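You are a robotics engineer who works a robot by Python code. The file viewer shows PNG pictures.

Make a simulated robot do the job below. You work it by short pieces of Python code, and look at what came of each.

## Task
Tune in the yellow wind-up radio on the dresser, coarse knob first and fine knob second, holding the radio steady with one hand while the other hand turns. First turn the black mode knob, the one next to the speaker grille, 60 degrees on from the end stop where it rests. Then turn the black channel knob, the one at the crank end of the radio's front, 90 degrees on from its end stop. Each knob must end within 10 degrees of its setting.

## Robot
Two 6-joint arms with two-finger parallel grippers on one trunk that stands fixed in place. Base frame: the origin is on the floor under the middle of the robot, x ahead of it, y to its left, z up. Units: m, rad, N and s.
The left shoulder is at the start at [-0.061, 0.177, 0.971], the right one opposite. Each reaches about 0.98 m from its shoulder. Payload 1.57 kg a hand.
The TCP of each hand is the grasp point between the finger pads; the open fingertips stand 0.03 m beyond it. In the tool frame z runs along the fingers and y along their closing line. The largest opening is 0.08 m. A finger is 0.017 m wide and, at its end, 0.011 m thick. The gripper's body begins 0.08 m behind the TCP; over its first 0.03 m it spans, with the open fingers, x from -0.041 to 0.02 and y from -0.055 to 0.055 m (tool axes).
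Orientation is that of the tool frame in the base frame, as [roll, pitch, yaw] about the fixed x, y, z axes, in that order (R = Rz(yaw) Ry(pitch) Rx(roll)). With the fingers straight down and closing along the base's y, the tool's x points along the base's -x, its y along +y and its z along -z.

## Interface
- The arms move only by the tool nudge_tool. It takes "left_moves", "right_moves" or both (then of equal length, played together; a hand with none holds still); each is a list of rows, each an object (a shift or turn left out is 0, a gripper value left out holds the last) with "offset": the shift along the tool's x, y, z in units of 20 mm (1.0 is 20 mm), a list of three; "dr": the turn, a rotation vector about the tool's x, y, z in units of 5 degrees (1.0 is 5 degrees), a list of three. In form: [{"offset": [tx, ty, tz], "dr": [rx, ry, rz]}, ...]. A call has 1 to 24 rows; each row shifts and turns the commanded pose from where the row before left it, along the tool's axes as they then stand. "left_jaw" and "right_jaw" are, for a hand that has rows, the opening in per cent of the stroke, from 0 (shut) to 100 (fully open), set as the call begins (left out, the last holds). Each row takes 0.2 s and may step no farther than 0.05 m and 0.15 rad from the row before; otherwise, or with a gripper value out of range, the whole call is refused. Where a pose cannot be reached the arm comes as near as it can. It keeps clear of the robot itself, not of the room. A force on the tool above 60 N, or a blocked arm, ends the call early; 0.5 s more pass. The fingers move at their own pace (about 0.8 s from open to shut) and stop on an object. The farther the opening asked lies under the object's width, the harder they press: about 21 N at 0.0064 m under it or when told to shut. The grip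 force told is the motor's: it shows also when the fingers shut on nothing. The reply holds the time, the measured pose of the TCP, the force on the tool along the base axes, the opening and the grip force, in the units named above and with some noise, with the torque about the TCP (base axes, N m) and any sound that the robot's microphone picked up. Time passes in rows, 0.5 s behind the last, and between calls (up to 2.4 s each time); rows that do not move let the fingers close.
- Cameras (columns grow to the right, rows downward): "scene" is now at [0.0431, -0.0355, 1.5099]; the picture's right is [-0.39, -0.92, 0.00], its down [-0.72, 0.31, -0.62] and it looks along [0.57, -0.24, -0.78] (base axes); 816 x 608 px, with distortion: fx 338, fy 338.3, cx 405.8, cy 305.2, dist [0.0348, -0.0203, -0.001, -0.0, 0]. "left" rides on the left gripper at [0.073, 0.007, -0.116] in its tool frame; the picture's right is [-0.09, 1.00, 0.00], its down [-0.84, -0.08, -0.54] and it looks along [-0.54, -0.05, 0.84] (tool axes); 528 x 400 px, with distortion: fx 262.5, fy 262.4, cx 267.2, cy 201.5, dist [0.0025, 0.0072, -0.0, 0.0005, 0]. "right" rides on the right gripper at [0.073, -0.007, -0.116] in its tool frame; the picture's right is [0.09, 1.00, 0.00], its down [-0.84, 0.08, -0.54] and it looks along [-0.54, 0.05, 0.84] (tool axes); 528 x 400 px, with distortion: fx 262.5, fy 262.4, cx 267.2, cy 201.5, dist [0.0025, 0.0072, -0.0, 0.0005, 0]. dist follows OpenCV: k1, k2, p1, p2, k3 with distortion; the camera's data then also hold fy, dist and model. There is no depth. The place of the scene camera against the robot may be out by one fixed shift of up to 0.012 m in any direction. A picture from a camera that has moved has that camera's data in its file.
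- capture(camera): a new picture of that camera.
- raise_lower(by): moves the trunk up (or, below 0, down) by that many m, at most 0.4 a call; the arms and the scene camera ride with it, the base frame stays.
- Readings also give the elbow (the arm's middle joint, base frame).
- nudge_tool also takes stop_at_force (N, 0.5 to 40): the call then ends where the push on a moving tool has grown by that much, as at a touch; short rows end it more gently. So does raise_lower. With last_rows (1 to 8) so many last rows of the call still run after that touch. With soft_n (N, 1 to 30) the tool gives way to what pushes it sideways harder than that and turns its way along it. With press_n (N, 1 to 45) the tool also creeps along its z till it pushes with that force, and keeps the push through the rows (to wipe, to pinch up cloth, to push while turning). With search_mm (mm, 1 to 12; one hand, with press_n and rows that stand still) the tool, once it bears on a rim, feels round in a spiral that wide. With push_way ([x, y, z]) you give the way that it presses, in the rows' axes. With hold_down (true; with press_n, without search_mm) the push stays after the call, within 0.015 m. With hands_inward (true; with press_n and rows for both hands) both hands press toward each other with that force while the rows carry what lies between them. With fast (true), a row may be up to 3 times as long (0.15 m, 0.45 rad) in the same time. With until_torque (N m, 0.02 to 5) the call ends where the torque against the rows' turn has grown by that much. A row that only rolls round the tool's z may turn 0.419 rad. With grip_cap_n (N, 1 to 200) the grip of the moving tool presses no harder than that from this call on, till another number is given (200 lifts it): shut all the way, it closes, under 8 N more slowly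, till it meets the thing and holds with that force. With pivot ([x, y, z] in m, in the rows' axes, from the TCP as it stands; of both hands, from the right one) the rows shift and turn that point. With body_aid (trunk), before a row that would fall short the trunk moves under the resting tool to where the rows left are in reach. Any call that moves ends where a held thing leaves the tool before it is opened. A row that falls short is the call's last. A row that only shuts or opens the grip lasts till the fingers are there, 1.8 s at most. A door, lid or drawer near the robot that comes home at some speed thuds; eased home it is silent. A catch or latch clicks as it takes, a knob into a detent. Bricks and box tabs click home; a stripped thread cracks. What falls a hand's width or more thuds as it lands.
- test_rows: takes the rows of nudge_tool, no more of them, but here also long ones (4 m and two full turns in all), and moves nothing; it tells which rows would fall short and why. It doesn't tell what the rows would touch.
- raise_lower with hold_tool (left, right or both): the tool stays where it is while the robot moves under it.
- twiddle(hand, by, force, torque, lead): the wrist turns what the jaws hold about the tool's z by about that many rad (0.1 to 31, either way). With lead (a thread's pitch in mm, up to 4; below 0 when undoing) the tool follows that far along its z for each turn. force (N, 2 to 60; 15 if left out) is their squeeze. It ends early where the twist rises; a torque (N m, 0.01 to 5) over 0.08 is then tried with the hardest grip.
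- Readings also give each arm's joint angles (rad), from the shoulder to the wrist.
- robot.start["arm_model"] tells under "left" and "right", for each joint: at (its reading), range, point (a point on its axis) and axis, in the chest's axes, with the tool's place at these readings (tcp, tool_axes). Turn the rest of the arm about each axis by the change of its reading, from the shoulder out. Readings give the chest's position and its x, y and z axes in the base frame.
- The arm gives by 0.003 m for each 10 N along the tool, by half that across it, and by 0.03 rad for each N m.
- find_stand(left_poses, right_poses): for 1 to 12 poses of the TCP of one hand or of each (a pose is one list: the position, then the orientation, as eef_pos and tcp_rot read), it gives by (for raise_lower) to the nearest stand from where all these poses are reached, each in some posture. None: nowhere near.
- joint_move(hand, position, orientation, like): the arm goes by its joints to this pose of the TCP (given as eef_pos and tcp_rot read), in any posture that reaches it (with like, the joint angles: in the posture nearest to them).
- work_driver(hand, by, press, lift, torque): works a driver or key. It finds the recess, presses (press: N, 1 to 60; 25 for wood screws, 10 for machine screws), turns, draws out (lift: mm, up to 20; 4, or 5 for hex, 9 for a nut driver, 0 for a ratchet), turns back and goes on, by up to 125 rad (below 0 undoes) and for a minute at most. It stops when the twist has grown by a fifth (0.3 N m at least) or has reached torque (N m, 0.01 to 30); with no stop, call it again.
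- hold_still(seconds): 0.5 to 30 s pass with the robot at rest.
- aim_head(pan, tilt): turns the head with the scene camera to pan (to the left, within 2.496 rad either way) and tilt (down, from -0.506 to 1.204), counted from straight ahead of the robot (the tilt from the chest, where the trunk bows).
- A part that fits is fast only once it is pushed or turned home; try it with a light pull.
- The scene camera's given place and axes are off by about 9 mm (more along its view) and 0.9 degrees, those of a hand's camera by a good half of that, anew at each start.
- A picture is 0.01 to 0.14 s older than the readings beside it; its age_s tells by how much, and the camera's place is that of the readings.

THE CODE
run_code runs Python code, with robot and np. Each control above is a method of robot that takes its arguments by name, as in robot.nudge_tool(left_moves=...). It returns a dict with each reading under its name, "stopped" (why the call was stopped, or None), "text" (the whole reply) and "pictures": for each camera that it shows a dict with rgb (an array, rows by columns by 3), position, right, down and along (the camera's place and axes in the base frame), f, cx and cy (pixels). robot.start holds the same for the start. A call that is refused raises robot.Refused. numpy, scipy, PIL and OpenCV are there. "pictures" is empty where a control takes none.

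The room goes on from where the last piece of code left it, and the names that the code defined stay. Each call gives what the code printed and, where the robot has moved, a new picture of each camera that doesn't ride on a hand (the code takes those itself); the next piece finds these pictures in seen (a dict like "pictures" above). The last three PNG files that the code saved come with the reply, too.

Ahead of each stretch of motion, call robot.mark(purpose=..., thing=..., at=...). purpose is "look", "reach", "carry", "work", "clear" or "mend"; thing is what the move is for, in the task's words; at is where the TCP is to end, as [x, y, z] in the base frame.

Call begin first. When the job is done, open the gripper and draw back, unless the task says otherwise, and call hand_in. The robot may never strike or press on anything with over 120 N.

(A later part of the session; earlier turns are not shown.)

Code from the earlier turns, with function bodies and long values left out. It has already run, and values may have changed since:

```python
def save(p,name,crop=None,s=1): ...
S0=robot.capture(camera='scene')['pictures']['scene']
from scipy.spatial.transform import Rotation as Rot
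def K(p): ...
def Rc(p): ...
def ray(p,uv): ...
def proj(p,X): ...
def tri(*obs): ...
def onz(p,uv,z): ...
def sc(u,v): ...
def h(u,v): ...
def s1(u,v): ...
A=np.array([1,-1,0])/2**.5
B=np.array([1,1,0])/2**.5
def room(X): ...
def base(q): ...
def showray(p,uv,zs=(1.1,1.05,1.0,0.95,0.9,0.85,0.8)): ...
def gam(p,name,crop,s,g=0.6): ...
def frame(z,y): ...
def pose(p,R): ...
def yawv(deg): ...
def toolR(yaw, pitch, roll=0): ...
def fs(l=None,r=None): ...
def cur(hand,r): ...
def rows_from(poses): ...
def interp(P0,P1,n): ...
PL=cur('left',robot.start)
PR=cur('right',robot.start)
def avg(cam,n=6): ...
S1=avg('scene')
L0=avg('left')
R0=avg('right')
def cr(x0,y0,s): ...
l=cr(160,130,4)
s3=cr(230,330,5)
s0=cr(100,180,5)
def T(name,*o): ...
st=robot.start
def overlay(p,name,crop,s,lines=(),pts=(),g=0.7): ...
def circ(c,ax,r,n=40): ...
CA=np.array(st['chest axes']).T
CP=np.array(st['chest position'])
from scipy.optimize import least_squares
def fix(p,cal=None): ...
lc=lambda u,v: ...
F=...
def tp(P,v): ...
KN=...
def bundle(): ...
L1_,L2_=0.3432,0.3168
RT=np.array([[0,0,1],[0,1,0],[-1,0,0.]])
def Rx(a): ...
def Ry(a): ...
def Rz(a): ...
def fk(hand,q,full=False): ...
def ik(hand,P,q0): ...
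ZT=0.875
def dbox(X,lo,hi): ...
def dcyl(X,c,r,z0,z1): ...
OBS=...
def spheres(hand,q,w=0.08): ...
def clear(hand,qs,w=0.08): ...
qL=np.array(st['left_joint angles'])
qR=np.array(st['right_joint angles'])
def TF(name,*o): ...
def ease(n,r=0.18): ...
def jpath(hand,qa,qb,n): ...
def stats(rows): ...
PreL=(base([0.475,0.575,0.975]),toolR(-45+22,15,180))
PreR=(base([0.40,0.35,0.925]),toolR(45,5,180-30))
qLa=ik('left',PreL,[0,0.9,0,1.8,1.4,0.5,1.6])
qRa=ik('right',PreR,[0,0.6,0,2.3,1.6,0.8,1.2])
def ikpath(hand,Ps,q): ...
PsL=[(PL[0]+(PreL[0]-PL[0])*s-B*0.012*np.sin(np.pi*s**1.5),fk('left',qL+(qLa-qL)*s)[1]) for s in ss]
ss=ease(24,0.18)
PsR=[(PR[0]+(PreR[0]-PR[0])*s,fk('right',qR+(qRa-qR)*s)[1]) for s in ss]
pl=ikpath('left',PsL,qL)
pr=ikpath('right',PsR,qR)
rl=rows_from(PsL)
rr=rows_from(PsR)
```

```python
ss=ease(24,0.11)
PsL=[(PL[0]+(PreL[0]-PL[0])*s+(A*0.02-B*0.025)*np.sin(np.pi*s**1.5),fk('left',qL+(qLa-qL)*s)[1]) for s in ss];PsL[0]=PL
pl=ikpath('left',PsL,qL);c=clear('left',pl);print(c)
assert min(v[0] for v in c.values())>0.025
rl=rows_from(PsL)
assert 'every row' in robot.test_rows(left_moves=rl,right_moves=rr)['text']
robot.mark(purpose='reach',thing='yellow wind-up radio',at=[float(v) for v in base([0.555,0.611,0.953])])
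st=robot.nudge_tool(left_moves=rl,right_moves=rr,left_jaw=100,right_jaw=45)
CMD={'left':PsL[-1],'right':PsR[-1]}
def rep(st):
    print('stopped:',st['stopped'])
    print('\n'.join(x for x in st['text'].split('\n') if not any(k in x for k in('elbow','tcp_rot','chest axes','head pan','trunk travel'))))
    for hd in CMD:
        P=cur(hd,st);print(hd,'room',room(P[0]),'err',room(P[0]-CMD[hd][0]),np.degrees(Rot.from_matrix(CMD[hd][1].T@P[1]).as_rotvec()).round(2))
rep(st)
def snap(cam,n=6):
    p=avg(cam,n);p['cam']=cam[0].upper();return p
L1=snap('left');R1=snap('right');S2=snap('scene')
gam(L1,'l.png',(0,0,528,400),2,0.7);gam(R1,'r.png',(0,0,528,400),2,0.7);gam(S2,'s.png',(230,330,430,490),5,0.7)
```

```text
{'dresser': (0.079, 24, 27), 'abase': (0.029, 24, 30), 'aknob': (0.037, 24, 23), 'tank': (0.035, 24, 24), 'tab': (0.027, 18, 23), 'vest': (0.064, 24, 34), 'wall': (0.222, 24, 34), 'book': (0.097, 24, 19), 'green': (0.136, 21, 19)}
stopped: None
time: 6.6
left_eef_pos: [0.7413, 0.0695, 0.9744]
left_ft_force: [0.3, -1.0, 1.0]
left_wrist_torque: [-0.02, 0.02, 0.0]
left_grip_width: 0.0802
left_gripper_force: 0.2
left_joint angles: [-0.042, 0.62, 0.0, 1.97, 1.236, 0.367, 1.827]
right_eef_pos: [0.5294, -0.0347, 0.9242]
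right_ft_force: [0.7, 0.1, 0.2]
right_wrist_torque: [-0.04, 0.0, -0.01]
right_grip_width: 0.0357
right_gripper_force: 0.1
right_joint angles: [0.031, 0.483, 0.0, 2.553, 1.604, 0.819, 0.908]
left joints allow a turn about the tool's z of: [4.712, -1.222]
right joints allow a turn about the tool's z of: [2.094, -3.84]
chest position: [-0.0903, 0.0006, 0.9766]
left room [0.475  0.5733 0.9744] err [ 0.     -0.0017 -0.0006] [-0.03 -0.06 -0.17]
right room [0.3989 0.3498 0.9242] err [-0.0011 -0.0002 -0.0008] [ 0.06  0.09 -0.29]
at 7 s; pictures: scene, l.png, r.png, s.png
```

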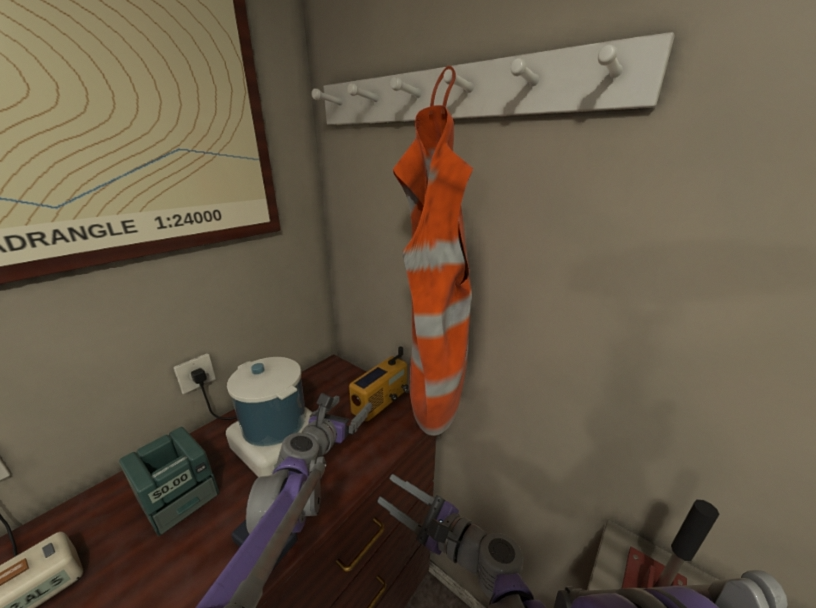

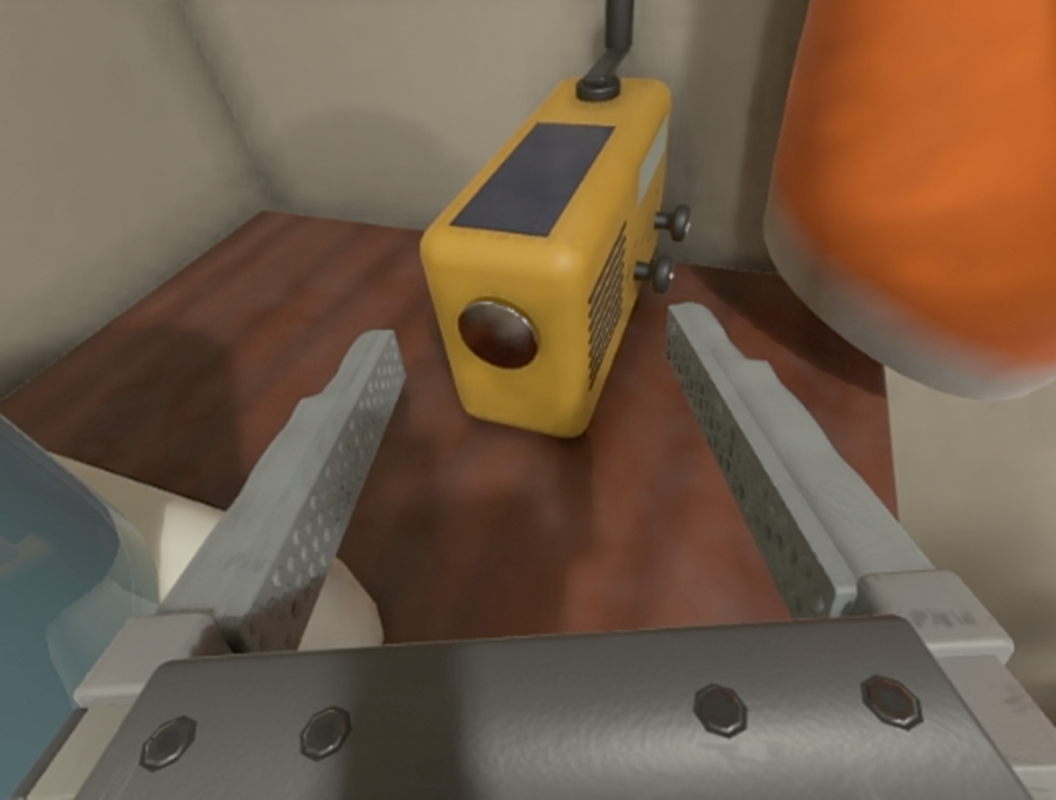

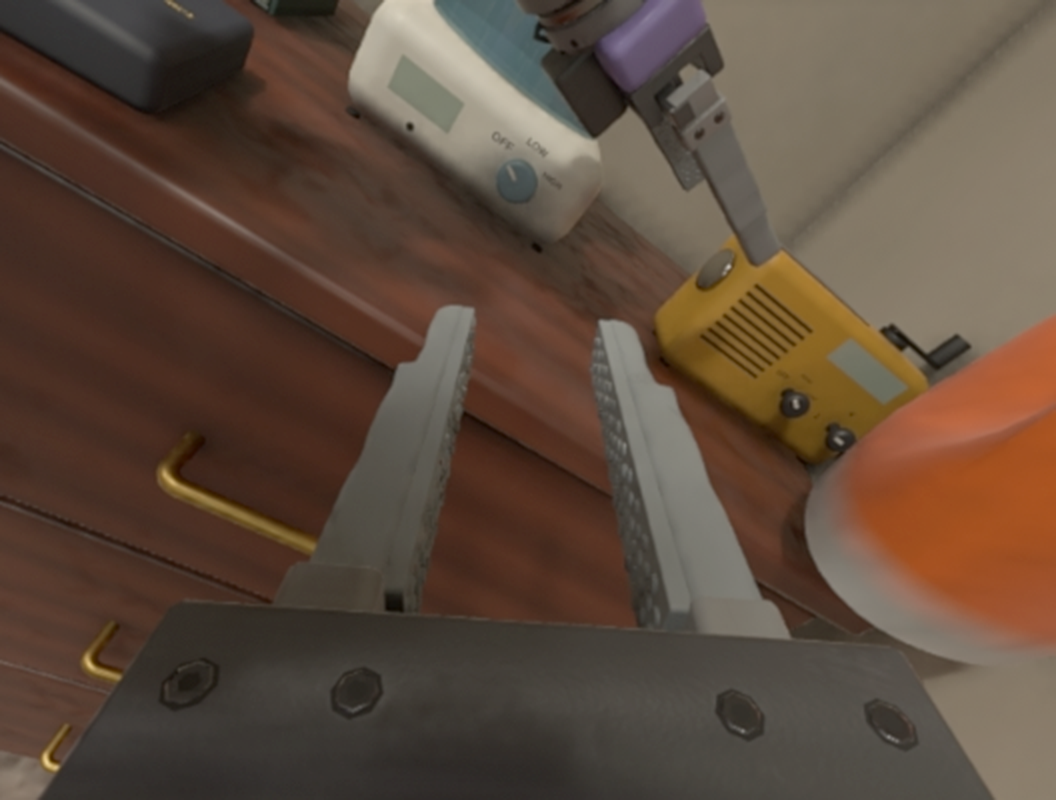

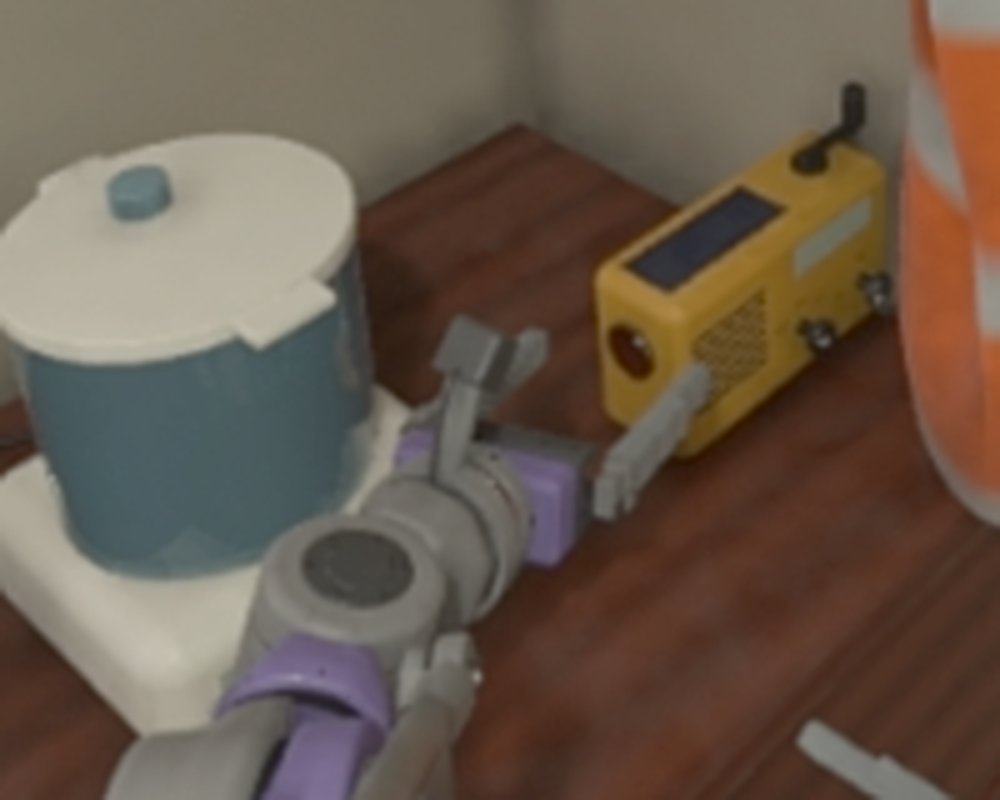

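```python
PL1=cur('left',st);PR1=cur('right',st)
gam(L1,'l.png',(190,20,370,230),5,0.7);gam(R1,'r.png',(315,100,495,250),6,0.7);gam(R1,'r2.png',(160,0,340,150),6,0.7)
```

```text
at 7 s; pictures: l.png, r.png, r2.png
```

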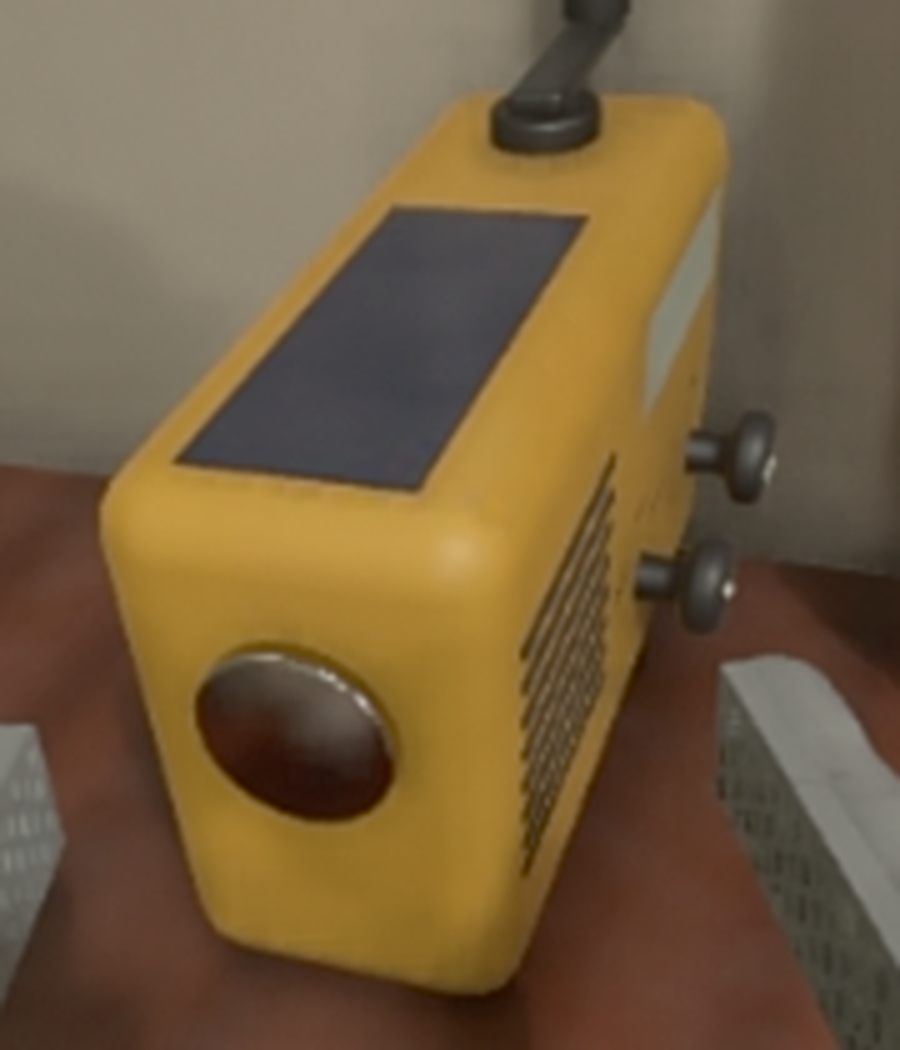

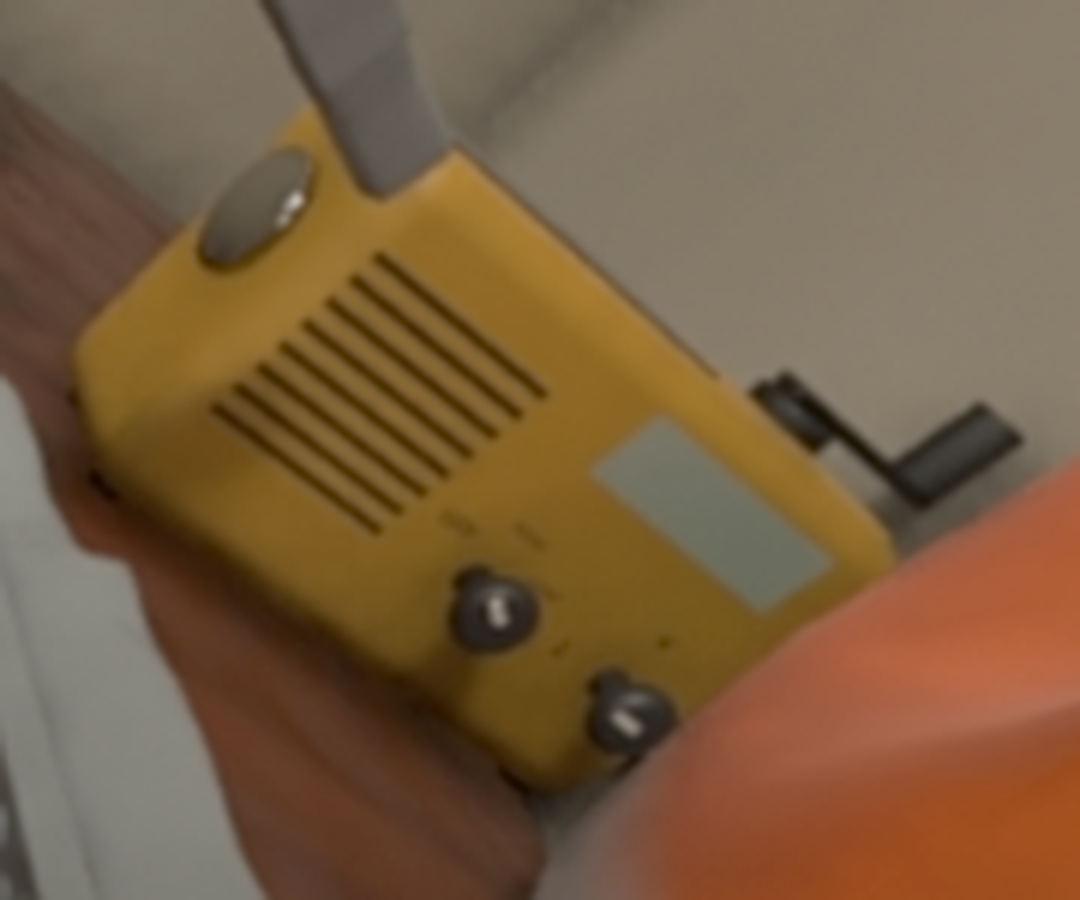

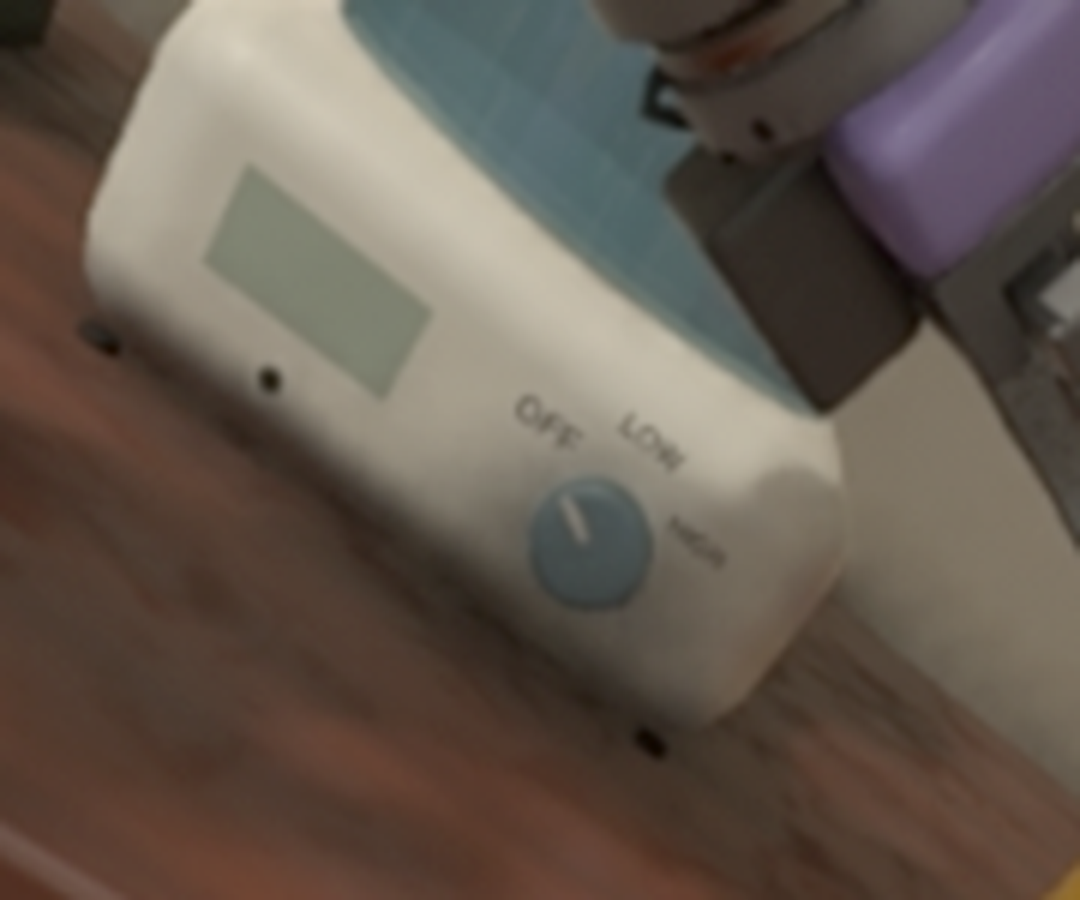

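```python
l1=cr(190,20,5);r1=cr(315,100,6);r2=cr(160,0,6)
F['pFL'].append((L1,l1(420,492)));F['pBL'].append((L1,l1(173,462)));F['pFR'].append((L1,l1(589,216)))
F['pBR']=[(L1,l1(392,207)),(S1,s3(742,187)),(S0,s0(861,73))]
F['lens']+=[(L1,l1(295,735)),(R1,r1(256,210))]
F['gBL']+=[(L1,l1(524,874)),(R1,r1(212,404))];F['gTR']+=[(L1,l1(615,456)),(R1,r1(548,397))]
F['gTL']=[(L1,l1(523,660)),(R1,r1(377,255)),(S0,s0(851,248))]
F['dBL'].append((R1,r2(202,262)));F['dTR'].append((R1,r2(433,313)));F['aknob'].append((R1,r2(590,545)))
F['k1']=[(L1,l1(707,585)),(R1,r1(495,613)),(S1,s3(820,337)),(S0,sc(496,472))]
F['k2']=[(L1,l1(751,457)),(R1,r1(632,720)),(S1,s3(879,294)),(S0,sc(548,417))]
F['wBL']=[(L1,l1(645,421)),(R1,r1(589,470)),(S1,s3(796,279)),(S0,sc(452,414))]
F['wTR']=[(L1,l1(722,187)),(R1,r1(836,564)),(S1,s3(870,196)),(S0,sc(514,313))]
F['wTL']=[(L1,l1(648,322)),(R1,r1(664,414)),(S1,s3(793,251)),(S0,sc(440,383))]
KN+=[(R1,PR1,(1,-1),h(475,308),0.0357),(R1,PR1,(1,1),h(599,320),0.0357)]
PT=bundle()
print('foot',room(onz(fix(R1),r1(103,490),0.872)),room(onz(fix(R1),r1(515,783),0.872)))
```

```text
S [-0.0049 -0.0004 -0.0054 -0.0148  0.0018  0.0003]
L [-0.0002  0.001   0.0044  0.0009  0.0113  0.0061]
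R [ 0.0009  0.0016  0.0022 -0.0042 -0.0003 -0.0107]
gap 0.0007423264933019559 cost 38.536376606082925 139
tabL [0.3323 0.6188 1.0706] [0.1 0.4 0.1]
tabR [0.3732 0.6207 1.0686] [0.1 0.7 0.3]
dBL [0.2883 0.6214 0.891 ] [0.7 1.1 0.7 0.7]
dTR [0.3317 0.6199 0.9117] [0.9 0.7 0.4 0.5]
aknob [0.3848 0.6046 0.8969] [0.2 0.8 0.4 0.9 0.6]
lens [0.539  0.6166 0.9322] [0.4 0.3 0.6 0.2 0.2]
pFL [0.5525 0.597  0.9717] [0.6 0.6 0.6 0.5]
pBL [0.5544 0.6375 0.9704] [1.1 0.7 0.1 0.6]
pFR [0.6457 0.5957 0.9743] [0.4 0.6 0.2 0.3]
gBL [0.5508 0.581  0.8975] [0.6 0.5 0.1 0.3 0.2]
gTR [0.6109 0.581  0.9468] [0.2 0.6 0.4 0.2 0.1]
h1 [0.4279 0.4243 0.7158] [1.1 0.1 0.9]
h2 [0.311  0.4225 0.7197] [0.7 0.5 1.1]
vs1 [0.5768 0.4086 1.0293] [0.2 1.  0.5]
vs2 [0.5775 0.4108 1.0705] [0.1 2.3 1.2]
vs3 [0.5805 0.4494 1.2314] [0.7 0.5]
vs4 [0.6224 0.4049 1.2319] [0.4 0.3]
vs5 [0.6668 0.3893 1.2927] [0.1 0.1]
pBR [0.6497 0.6359 0.9723] [0.2 0.5 0.1]
gTL [0.5504 0.5808 0.9462] [0.4 0.6 0.6]
k1 [0.6393 0.5654 0.9027] [0.3 0.5 0.2 0.1]
k2 [0.694  0.5651 0.9023] [0.2 0.6 0.8 0.4]
wBL [0.6352 0.5804 0.9404] [0.3 0.3 0.3 0.3]
wTR [0.7039 0.58   0.9593] [0.4 0.7 0.3 0.3]
wTL [0.6353 0.5811 0.9601] [0.1 0.3 0.5 0.2]
foot [0.5354 0.5592 0.872 ] [0.6854 0.5599 0.872 ]
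at 7 s; pictures: none, as the robot has not moved
```

```python
from scipy.spatial import ConvexHull
sph=np.array([[np.cos(a)*np.cos(b),np.sin(a)*np.cos(b),np.sin(b)] for a in np.linspace(0,2*np.pi,32,endpoint=False) for b in np.linspace(-np.pi/2,np.pi/2,17)])
def rbox(x):
    ca,cb,cz,yaw,Lx,Ly,Lz,r=x
    c=np.array([[i*(Lx/2-r),j*(Ly/2-r),k*(Lz/2-r)] for i in(-1,1) for j in(-1,1) for k in(-1,1)])
    P=(c[:,None]+r*sph[None]).reshape(-1,3)
    return base(P@Rz(yaw).T+[ca,cb,cz])
SIL=[(L1,[l1(*p) for p in [(100,515),(122,470),(200,383),(300,270),(400,160),(465,97),(660,96),(722,125),(722,220),(711,350),(625,690),(570,835),(520,965),(480,995),(400,985),(300,962),(228,940),(185,830),(150,705),(120,600)]]),
(R1,[r1(*p) for p in [(75,355),(130,285),(190,225),(305,105),(85,440),(150,515),(300,622),(450,728),(555,791),(893,555),(860,495),(740,385)]]),
(L0,[l(*p) for p in [(195,434),(240,458),(295,492),(292,570),(280,645),(230,705),(160,758),(150,468),(80,535)]])]
def sres(x):
    X=rbox(x);r=[]
    for p,uvs in SIL:
        H=ConvexHull(proj(fix(p),X));r+=list((np.c_[uvs,np.ones(len(uvs))]@H.equations.T).max(1))
    return np.array(r)
s=least_squares(sres,[0.628,0.616,0.919,0,0.18,0.07,0.105,0.01],x_scale=0.01,loss='soft_l1',diff_step=1e-3);RB=s.x;print(RB,np.degrees(RB[3]),s.fun.round(1))
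def sil(p,x):
    X=rbox(x);H=ConvexHull(proj(p,X));return X[np.r_[H.vertices,H.vertices[0]]]
overlay(fix(L1),'l.png',(190,20,370,230),5,[(sil(fix(L1),RB),(0,255,0))])
def onb(p,uv,b):
    o,d=ray(fix(p),uv);return room(o+d*(b-o@B)/(d@B))
print('feet',onb(R1,r1(103,495),0.587),onb(R1,r1(515,788),0.587),onb(R1,r2(648,752),0.625),onb(R1,r2(100,350),0.625))
print('abase right',onb(R1,r2(845,520),0.635),onb(R1,r2(770,660),0.635),'tank foot',onb(R1,r2(570,240),0.64))
for z in (0.86,0.865):
    print('edge',[room(onz(fix(p),uv,z)) for p,uv in [(R1,h(100,150)),(R1,h(350,300)),(L1,h(885,380)),(L1,h(897,510)),(L0,h(535,2)),(L0,h(245,445))]])
def showray(p,uv,zs): print(np.round(uv),' '.join('(%.3f %.3f %.2f)'%tuple(room(onz(fix(p),uv,z))) for z in zs))
for uv in [(808,2),(765,230),(850,345),(980,397)]: showray(L1,h(*uv),(1.04,1.0,0.96,0.92,0.88))
for uv in [(808,510),(850,600),(980,665),(1050,322)]: showray(R1,h(*uv),(1.0,0.96,0.92,0.88))
print('lid',[room(onz(fix(S2),s3(*p),1.068)) for p in [(2,290),(100,352),(200,340),(345,250),(340,170),(230,135)]])
print('book',[room(onz(fix(R1),h(*p),0.863)) for p in [(150,112),(245,70)]],onb(R1,h(250,25),0.58))
```

```text
[ 0.6334  0.6156  0.9172 -0.003   0.1874  0.0695  0.1109  0.013 ] -0.17260248411683257 [ 0.4 -0.2 -0.1  0.3  0.2 -0.2 -0.2 -0.2 -0.3  0.2 -0.2 -0.2 -0.1 -0.1
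  0.1  0.2  0.2 -0.4 -0.3 -0.2 -0.6  0.  -0.1  0.3  0.2  0.  -0.1 -0.3
  0.4  0.1  0.7 -0.1  0.1 -0.6  0.1  0.9  0.3  0.2 -1.2  0.4  2. ]
feet [0.5518 0.587  0.8605] [0.7146 0.587  0.8606] [0.4261 0.625  0.8607] [0.2758 0.625  0.8608]
abase right [0.4318 0.635  0.9305] [0.4382 0.635  0.8945] tank foot [0.3478 0.64   0.9377]
edge [array([0.247 , 0.4358, 0.86  ]), array([0.3436, 0.4372, 0.86  ]), array([0.632 , 0.4438, 0.86  ]), array([0.5507, 0.4439, 0.86  ]), array([0.1953, 0.4428, 0.86  ]), array([0.618 , 0.4453, 0.86  ])]
edge [array([0.2513, 0.4284, 0.865 ]), array([0.3442, 0.4297, 0.865 ]), array([0.6264, 0.4459, 0.865 ]), array([0.5469, 0.446 , 0.865 ]), array([0.1956, 0.443 , 0.865 ]), array([0.6129, 0.4455, 0.865 ])]
[404.   1.] (0.546 0.529 1.04) (0.738 0.523 1.00) (0.929 0.517 0.96) (1.120 0.510 0.92) (1.311 0.504 0.88)
[382. 115.] (0.450 0.531 1.04) (0.521 0.527 1.00) (0.592 0.523 0.96) (0.664 0.519 0.92) (0.735 0.515 0.88)
[425. 172.] (0.432 0.523 1.04) (0.482 0.509 1.00) (0.532 0.495 0.96) (0.582 0.481 0.92) (0.631 0.467 0.88)
[490. 198.] (0.429 0.515 1.04) (0.474 0.490 1.00) (0.519 0.465 0.96) (0.564 0.440 0.92) (0.609 0.415 0.88)
[404. 255.] (0.340 0.223 1.00) (0.439 0.307 0.96) (0.537 0.391 0.92) (0.636 0.475 0.88)
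[425. 300.] (0.340 0.228 1.00) (0.439 0.289 0.96) (0.537 0.350 0.92) (0.636 0.411 0.88)
[490. 332.] (0.330 0.227 1.00) (0.479 0.293 0.96) (0.629 0.360 0.92) (0.778 0.426 0.88)
[525. 161.] (0.411 0.288 1.00) (0.138 0.035 0.96) (-0.134 -0.218 0.92) (-0.407 -0.472 0.88)
lid [array([0.2842, 0.744 , 1.068 ]), array([0.2905, 0.6701, 1.068 ]), array([0.3215, 0.6438, 1.068 ]), array([0.3982, 0.6486, 1.068 ]), array([0.4351, 0.7058, 1.068 ]), array([0.418 , 0.7771, 1.068 ])]
book [array([0.2398, 0.4742, 0.863 ]), array([0.2286, 0.5738, 0.863 ])] [0.2222 0.58   0.883 ]
at 7 s; pictures: l.png
```

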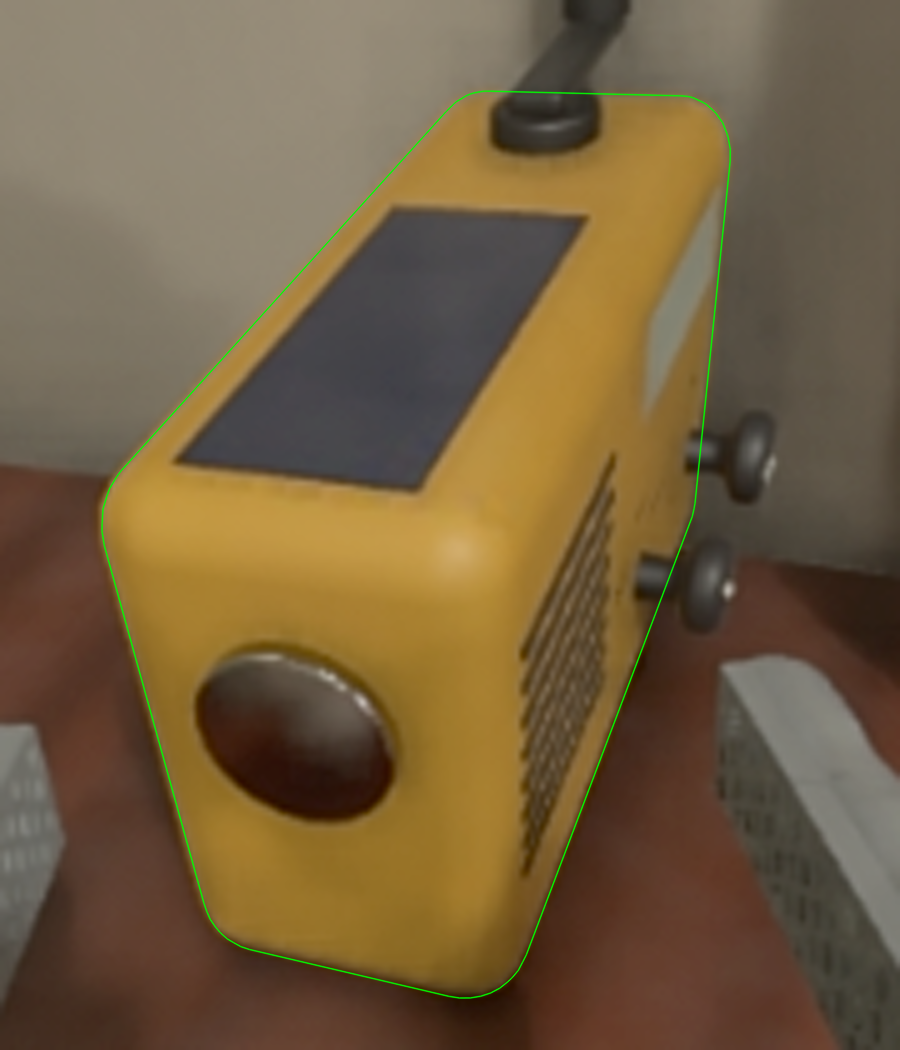

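```python
c=robot.capture(camera='left');print(c.keys());print(c['text'])
ZT=0.8605
OBS.update({'dresser':lambda X:dbox(X,[-0.6,0.44,0],[0.74,0.93,ZT]),
'abase':lambda X:dbox(X,[0.28,0.635,0.86],[0.425,0.79,0.922])-0.015,
'aknob':lambda X:dbox(X,[0.372,0.598,0.884],[0.398,0.62,0.91]),
'tank':lambda X:dcyl(X,[0.357,0.716],0.078,0.9,1.08),
'tab':lambda X:dbox(X,[0.33,0.618,1.062],[0.375,0.65,1.075]),
'vest':lambda X:dbox(X,[0.615,0.40,0.90],[0.76,0.485,1.7])-0.04,
'book':lambda X:dbox(X,[0.15,0.465,0.86],[0.245,0.585,0.888])})
def spheres(hand,q,w=0.08):
    (sh,el,w1,wr,p),R,Q=fk(hand,q,True);S=[];s=1 if hand=='left' else -1
    for t in np.linspace(0,1,6):
        c=el+(w1-el)*t;S+=[(c,0.05),(c-Q[:,1]*0.045,0.04),(c-Q[:,1]*0.06+Q[:,2]*0.06,0.025)]
    S+=[((w1+wr)/2,0.036)]
    T_=[((0,0,-0.17),0.033),((0,0,-0.135),0.033),((0.078,0,-0.128),0.024)]
    for y in(-0.05,0,0.05):
        for x in (-0.036,0.015):
            for z in(-0.085,-0.105): T_.append(((x,y,z),0.006))
    for sy in(-1,1):
        for z in (0.022,0,-0.025,-0.05,-0.07): T_.append(((0,sy*(w/2+0.007),z),0.0105))
    S+=[(p+R@np.array(v),r) for v,r in T_]
    ax=(Q@Rx(-s*q[4]))[:,1]
    for sg in(-1,1): S+=[(x,0.005) for x in circ(wr+sg*0.027*ax,ax,0.028,12)]
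    return room(np.array([s[0] for s in S])),np.array([s[1] for s in S])
from scipy.interpolate import PchipInterpolator as Pch
def LP(v): return (base(v[:3]),toolR(-45+v[3],v[4],180))
def spl(keys,n,ts=None,r=0.2):
    keys=np.array(keys,float)
    if ts is None: ts=np.r_[0,np.cumsum(np.linalg.norm(np.diff(keys[:,:3],axis=0),axis=1))]
    return Pch(np.array(ts)/ts[-1],keys)(ease(n,r))
keys=[[0.475,0.575,0.975,22,15],[0.50,0.596,0.961,19.5,14.5],[0.522,0.6075,0.953,16,14],[0.556,0.6137,0.945,9,14]]
Ps=[LP(v) for v in spl(keys,14)]
pl=ikpath('left',Ps,qLa);print(clear('left',pl))
for P in Ps:
    out=[]
    for sy in (1,-1):
        X=room(np.array([tp(P,(x,sy*0.0401,z)) for x in(-.0085,.0085) for z in np.linspace(-0.07,0.03,51)]))
        out.append(dbox(X,[0.540,0.5807,0.86],[0.727,0.6505,0.972]).min())
    print(room(P[0]),np.round(out,4))
print(robot.test_rows(left_moves=rows_from(Ps))['text'])
```

```text
dict_keys(['stopped', 'text', 'taken', 'pictures'])
taken
{'dresser': (0.064, 13, 22), 'abase': (-0.005, 10, 22), 'aknob': (0.028, 7, 22), 'tank': (0.017, 9, 23), 'tab': (0.031, 14, 53), 'vest': (0.04, 14, 39), 'wall': (0.15, 14, 39), 'book': (0.079, 12, 15), 'green': (0.116, 14, 15)}
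[0.475 0.575 0.975] [0.0378 0.0512]
[0.476  0.576  0.9743] [0.0364 0.0502]
[0.479  0.5791 0.9723] [0.0323 0.0469]
[0.4842 0.584  0.9691] [0.0259 0.0414]
[0.4903 0.5891 0.9657] [0.0193 0.0347]
[0.4967 0.5938 0.9625] [0.014  0.0276]
[0.5034 0.5982 0.9595] [0.0102 0.0202]
[0.5106 0.6025 0.9567] [0.0067 0.0121]
[0.5181 0.6062 0.9542] [0.004  0.0047]
[0.5258 0.6086 0.9519] [0.0026 0.0034]
[0.5338 0.6106 0.9498] [0.0016 0.0029]
[0.5421 0.6123 0.9478] [0.0011 0.0023]
[0.5497 0.6133 0.9462] [0.0012 0.0019]
[0.5544 0.6137 0.9453] [0.0015 0.0014]
[0.556  0.6137 0.945 ] [0.0017 0.0013]
every row is in reach
at 7 s; pictures: scene
```

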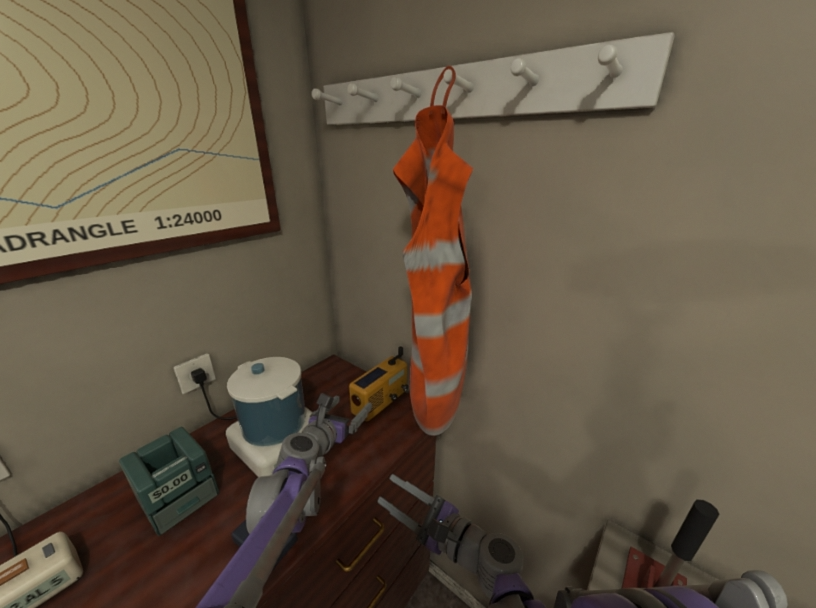

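```python
def intool(p,uv,P,zs):
    o,d=ray(fix(p),uv);o=P[1].T@(o-P[0]);d=P[1].T@d
    return np.array([o+d*(y-o[1])/d[1] for y in zs])
for uv in [(822,413),(705,245),(665,185),(925,280)]: print(uv);print(intool(R1,r2(*uv),PL1,(0.04,0.02,0,-0.02,-0.04)))
keys=[[0.475,0.575,0.975,22,15],[0.50,0.596,0.969,19.5,15.5],[0.522,0.608,0.963,16,16],[0.556,0.6137,0.951,9,16]]
Ps=[LP(v) for v in spl(keys,14)]
pl=ikpath('left',Ps,qLa);print(clear('left',pl))
print(PL1[1].T@(L1['position']-PL1[0]),CMD['left'][1].T@(L1['position']-CMD['left'][0]))
print(PR1[1].T@(R1['position']-PR1[0]),CMD['right'][1].T@(R1['position']-CMD['right'][0]))
```

```text
(822, 413)
[[-0.0397  0.04   -0.0965]
 [-0.0393  0.02   -0.0847]
 [-0.0389  0.     -0.073 ]
 [-0.0385 -0.02   -0.0612]
 [-0.0381 -0.04   -0.0495]]
(705, 245)
[[-0.0399  0.04   -0.1267]
 [-0.0395  0.02   -0.1176]
 [-0.0391  0.     -0.1085]
 [-0.0388 -0.02   -0.0994]
 [-0.0384 -0.04   -0.0904]]
(665, 185)
[[-0.0398  0.04   -0.136 ]
 [-0.0394  0.02   -0.1278]
 [-0.039   0.     -0.1195]
 [-0.0386 -0.02   -0.1112]
 [-0.0383 -0.04   -0.103 ]]
(925, 280)
[[-0.0186  0.04   -0.1012]
 [-0.0164  0.02   -0.0899]
 [-0.0142  0.     -0.0786]
 [-0.0119 -0.02   -0.0672]
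 [-0.0097 -0.04   -0.0559]]
{'dresser': (0.073, 14, 30), 'abase': (0.006, 13, 23), 'aknob': (0.04, 6, 22), 'tank': (0.017, 10, 23), 'tab': (0.019, 14, 53), 'vest': (0.04, 14, 39), 'wall': (0.15, 14, 39), 'book': (0.093, 14, 15), 'green': (0.117, 14, 15)}
[ 0.074   0.0056 -0.1167] [ 0.0734  0.0069 -0.117 ]
[ 0.0731 -0.0065 -0.1167] [ 0.0727 -0.0081 -0.1169]
at 7 s; pictures: none, as the robot has not moved
```

```python
def go(left=None,right=None,**kw):
    global st
    a={}
    for hd,Ps in (('left',left),('right',right)):
        if Ps is not None: a[hd+'_moves']=rows_from([CMD[hd]]+list(Ps))
    st=robot.nudge_tool(**a,**kw)
    for hd,Ps in (('left',left),('right',right)):
        if Ps is not None: CMD[hd]=Ps[-1] if st['stopped'] is None else cur(hd,st)
    rep(st)
robot.mark(purpose='reach',thing='yellow wind-up radio',at=[float(v) for v in Ps[-1][0]])
go(left=Ps[1:],stop_at_force=6)
L2=snap('left');R2=snap('right');S3=snap('scene')
gam(L2,'l.png',(0,0,528,400),2,0.7);gam(R2,'r.png',(0,0,528,400),2,0.7);gam(S3,'s.png',(230,330,430,490),5,0.7)
```

```text
stopped: None
time: 11.1
left_eef_pos: [0.8272, 0.0402, 0.9529]
left_ft_force: [-0.5, -0.8, 0.2]
left_wrist_torque: [-0.02, -0.01, 0.02]
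left_grip_width: 0.0802
left_gripper_force: 0.0
left_joint angles: [-0.019, 0.991, 0.0, 1.679, 1.299, 0.6, 1.702]
right_eef_pos: [0.5296, -0.0352, 0.9242]
right_ft_force: [0.3, 0.7, -0.7]
right_wrist_torque: [-0.01, 0.0, 0.0]
right_grip_width: 0.0357
right_gripper_force: 0.1
right_joint angles: [0.033, 0.483, 0.0, 2.552, 1.604, 0.819, 0.908]
left joints allow a turn about the tool's z of: [4.712, -1.222]
chest position: [-0.0904, 0.0005, 0.9766]
left room [0.5565 0.6133 0.9529] err [ 0.0005 -0.0004  0.0019] [ 0.4  -0.09 -0.  ]
right room [0.3994 0.3496 0.9242] err [-0.0006 -0.0004 -0.0008] [ 0.28  0.11 -0.35]
at 11 s; pictures: scene, l.png, r.png, s.png
```

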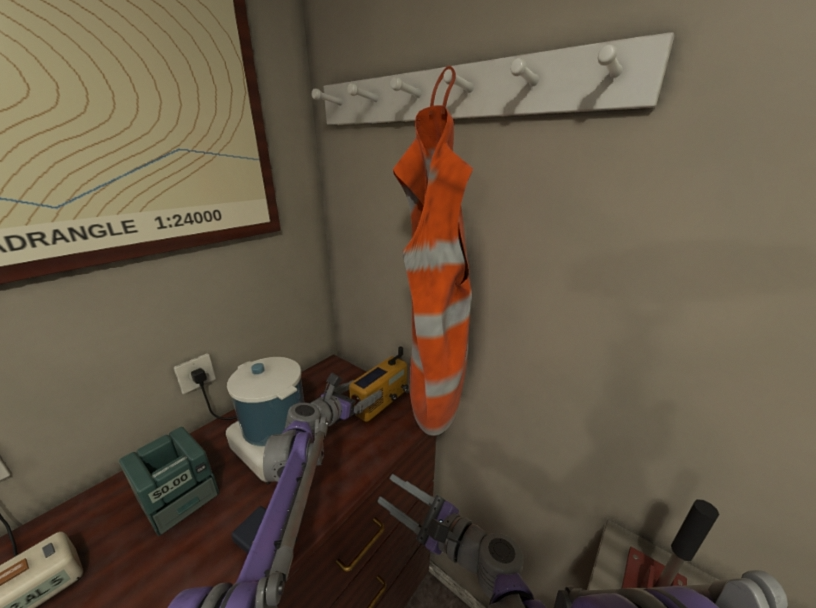

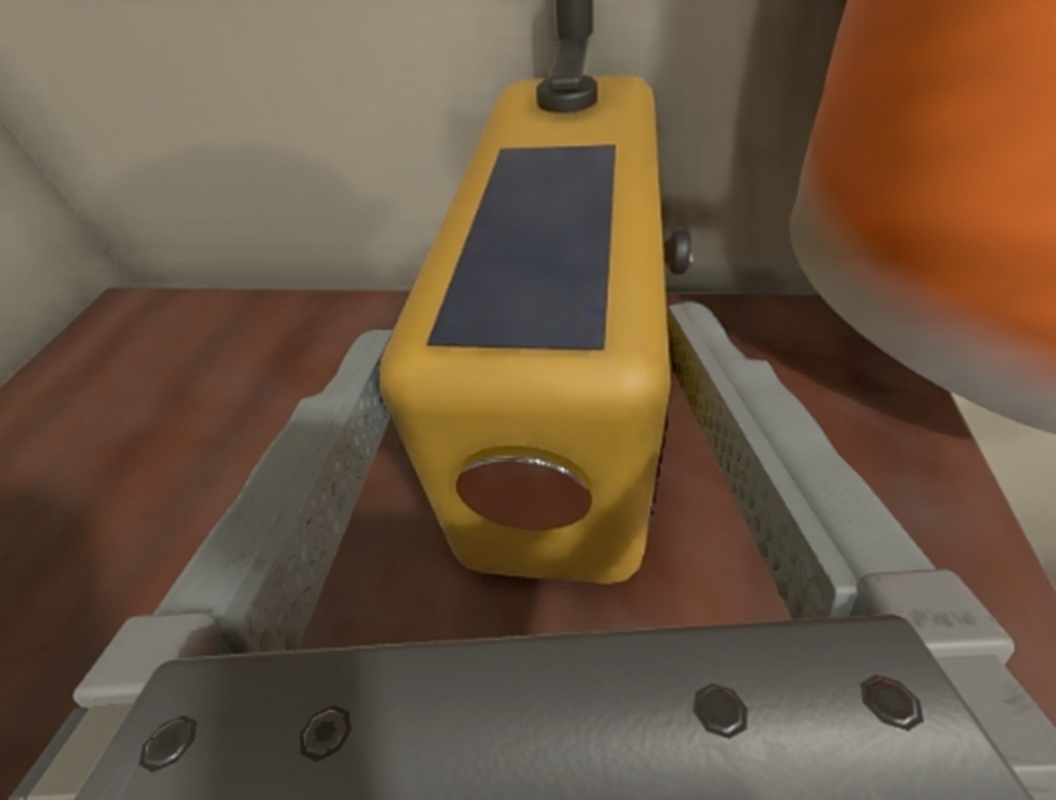

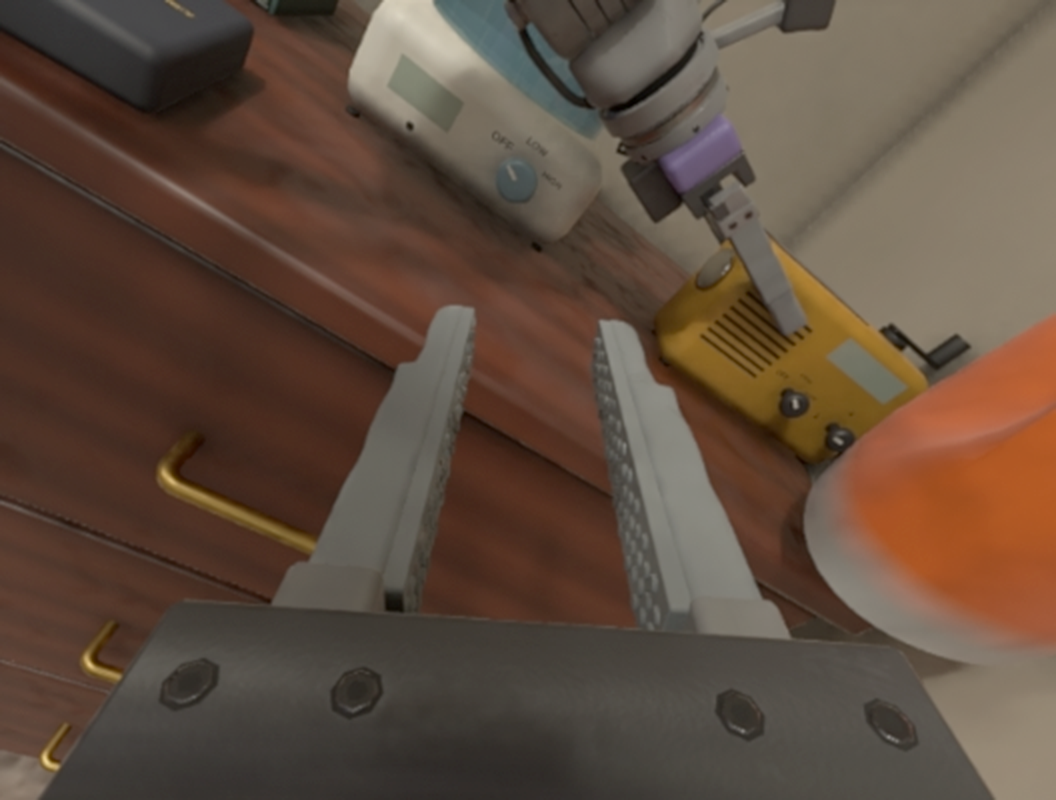

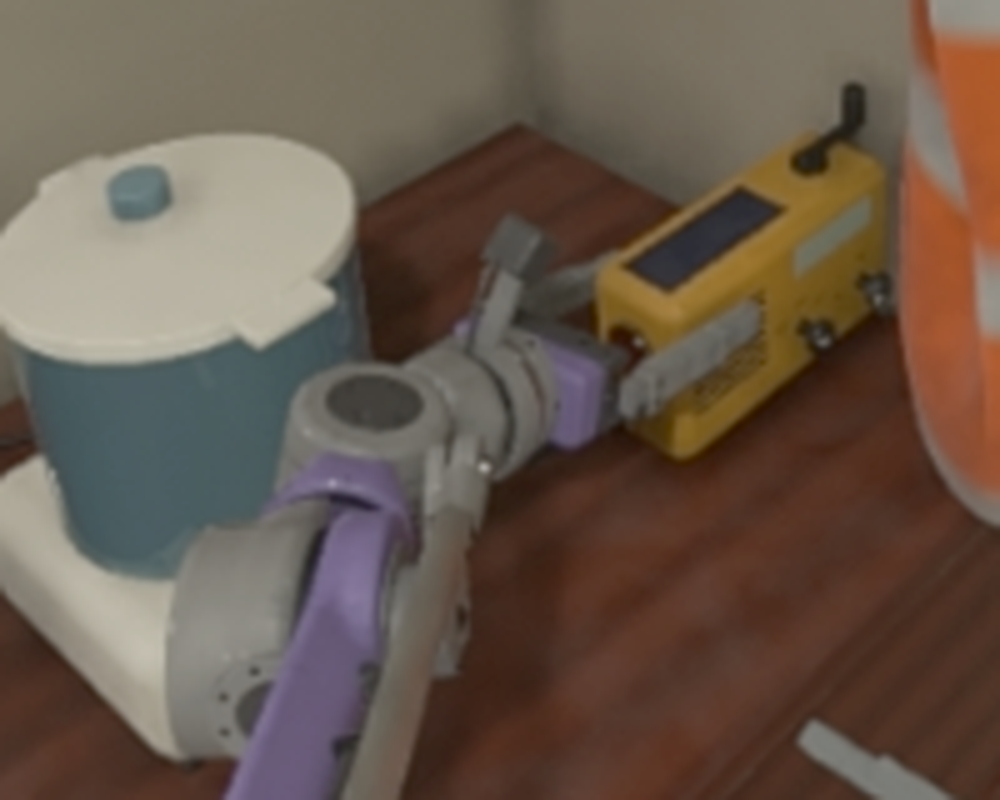

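```python
GraspL=CMD['left']
go(left=[CMD['left']]*3,left_jaw=0)
L3=snap('left');R3=snap('right')
gam(L3,'l.png',(150,0,400,310),3.5,0.7);gam(R3,'r.png',(315,100,495,250),6,0.7)
```

```text
stopped: None
time: 12.1
left_eef_pos: [0.8269, 0.0403, 0.953]
left_ft_force: [-1.0, 0.3, 0.2]
left_mean force: [0.31, 0.56, 0.06]
left_wrist_torque: [0.01, -0.08, -0.12]
left_grip_width: 0.0762
left_gripper_force: 19.9
left_joint angles: [-0.016, 0.995, 0.0, 1.674, 1.302, 0.613, 1.696]
right_eef_pos: [0.5296, -0.0351, 0.9242]
right_ft_force: [-0.1, -0.1, 0.0]
right_mean force: [0.09, -0.12, 0.13]
right_wrist_torque: [-0.03, -0.01, 0.02]
right_grip_width: 0.0357
right_gripper_force: 0.1
right_joint angles: [0.033, 0.483, 0.0, 2.552, 1.604, 0.819, 0.908]
left joints allow a turn about the tool's z of: [4.712, -1.222]
chest position: [-0.0903, 0.0007, 0.9766]
left room [0.5562 0.6132 0.953 ] err [ 0.0002 -0.0005  0.002 ] [-0.1  -0.09  0.14]
right room [0.3993 0.3497 0.9242] err [-0.0007 -0.0003 -0.0008] [ 0.28  0.11 -0.35]
at 12 s; pictures: scene, l.png, r.png
```

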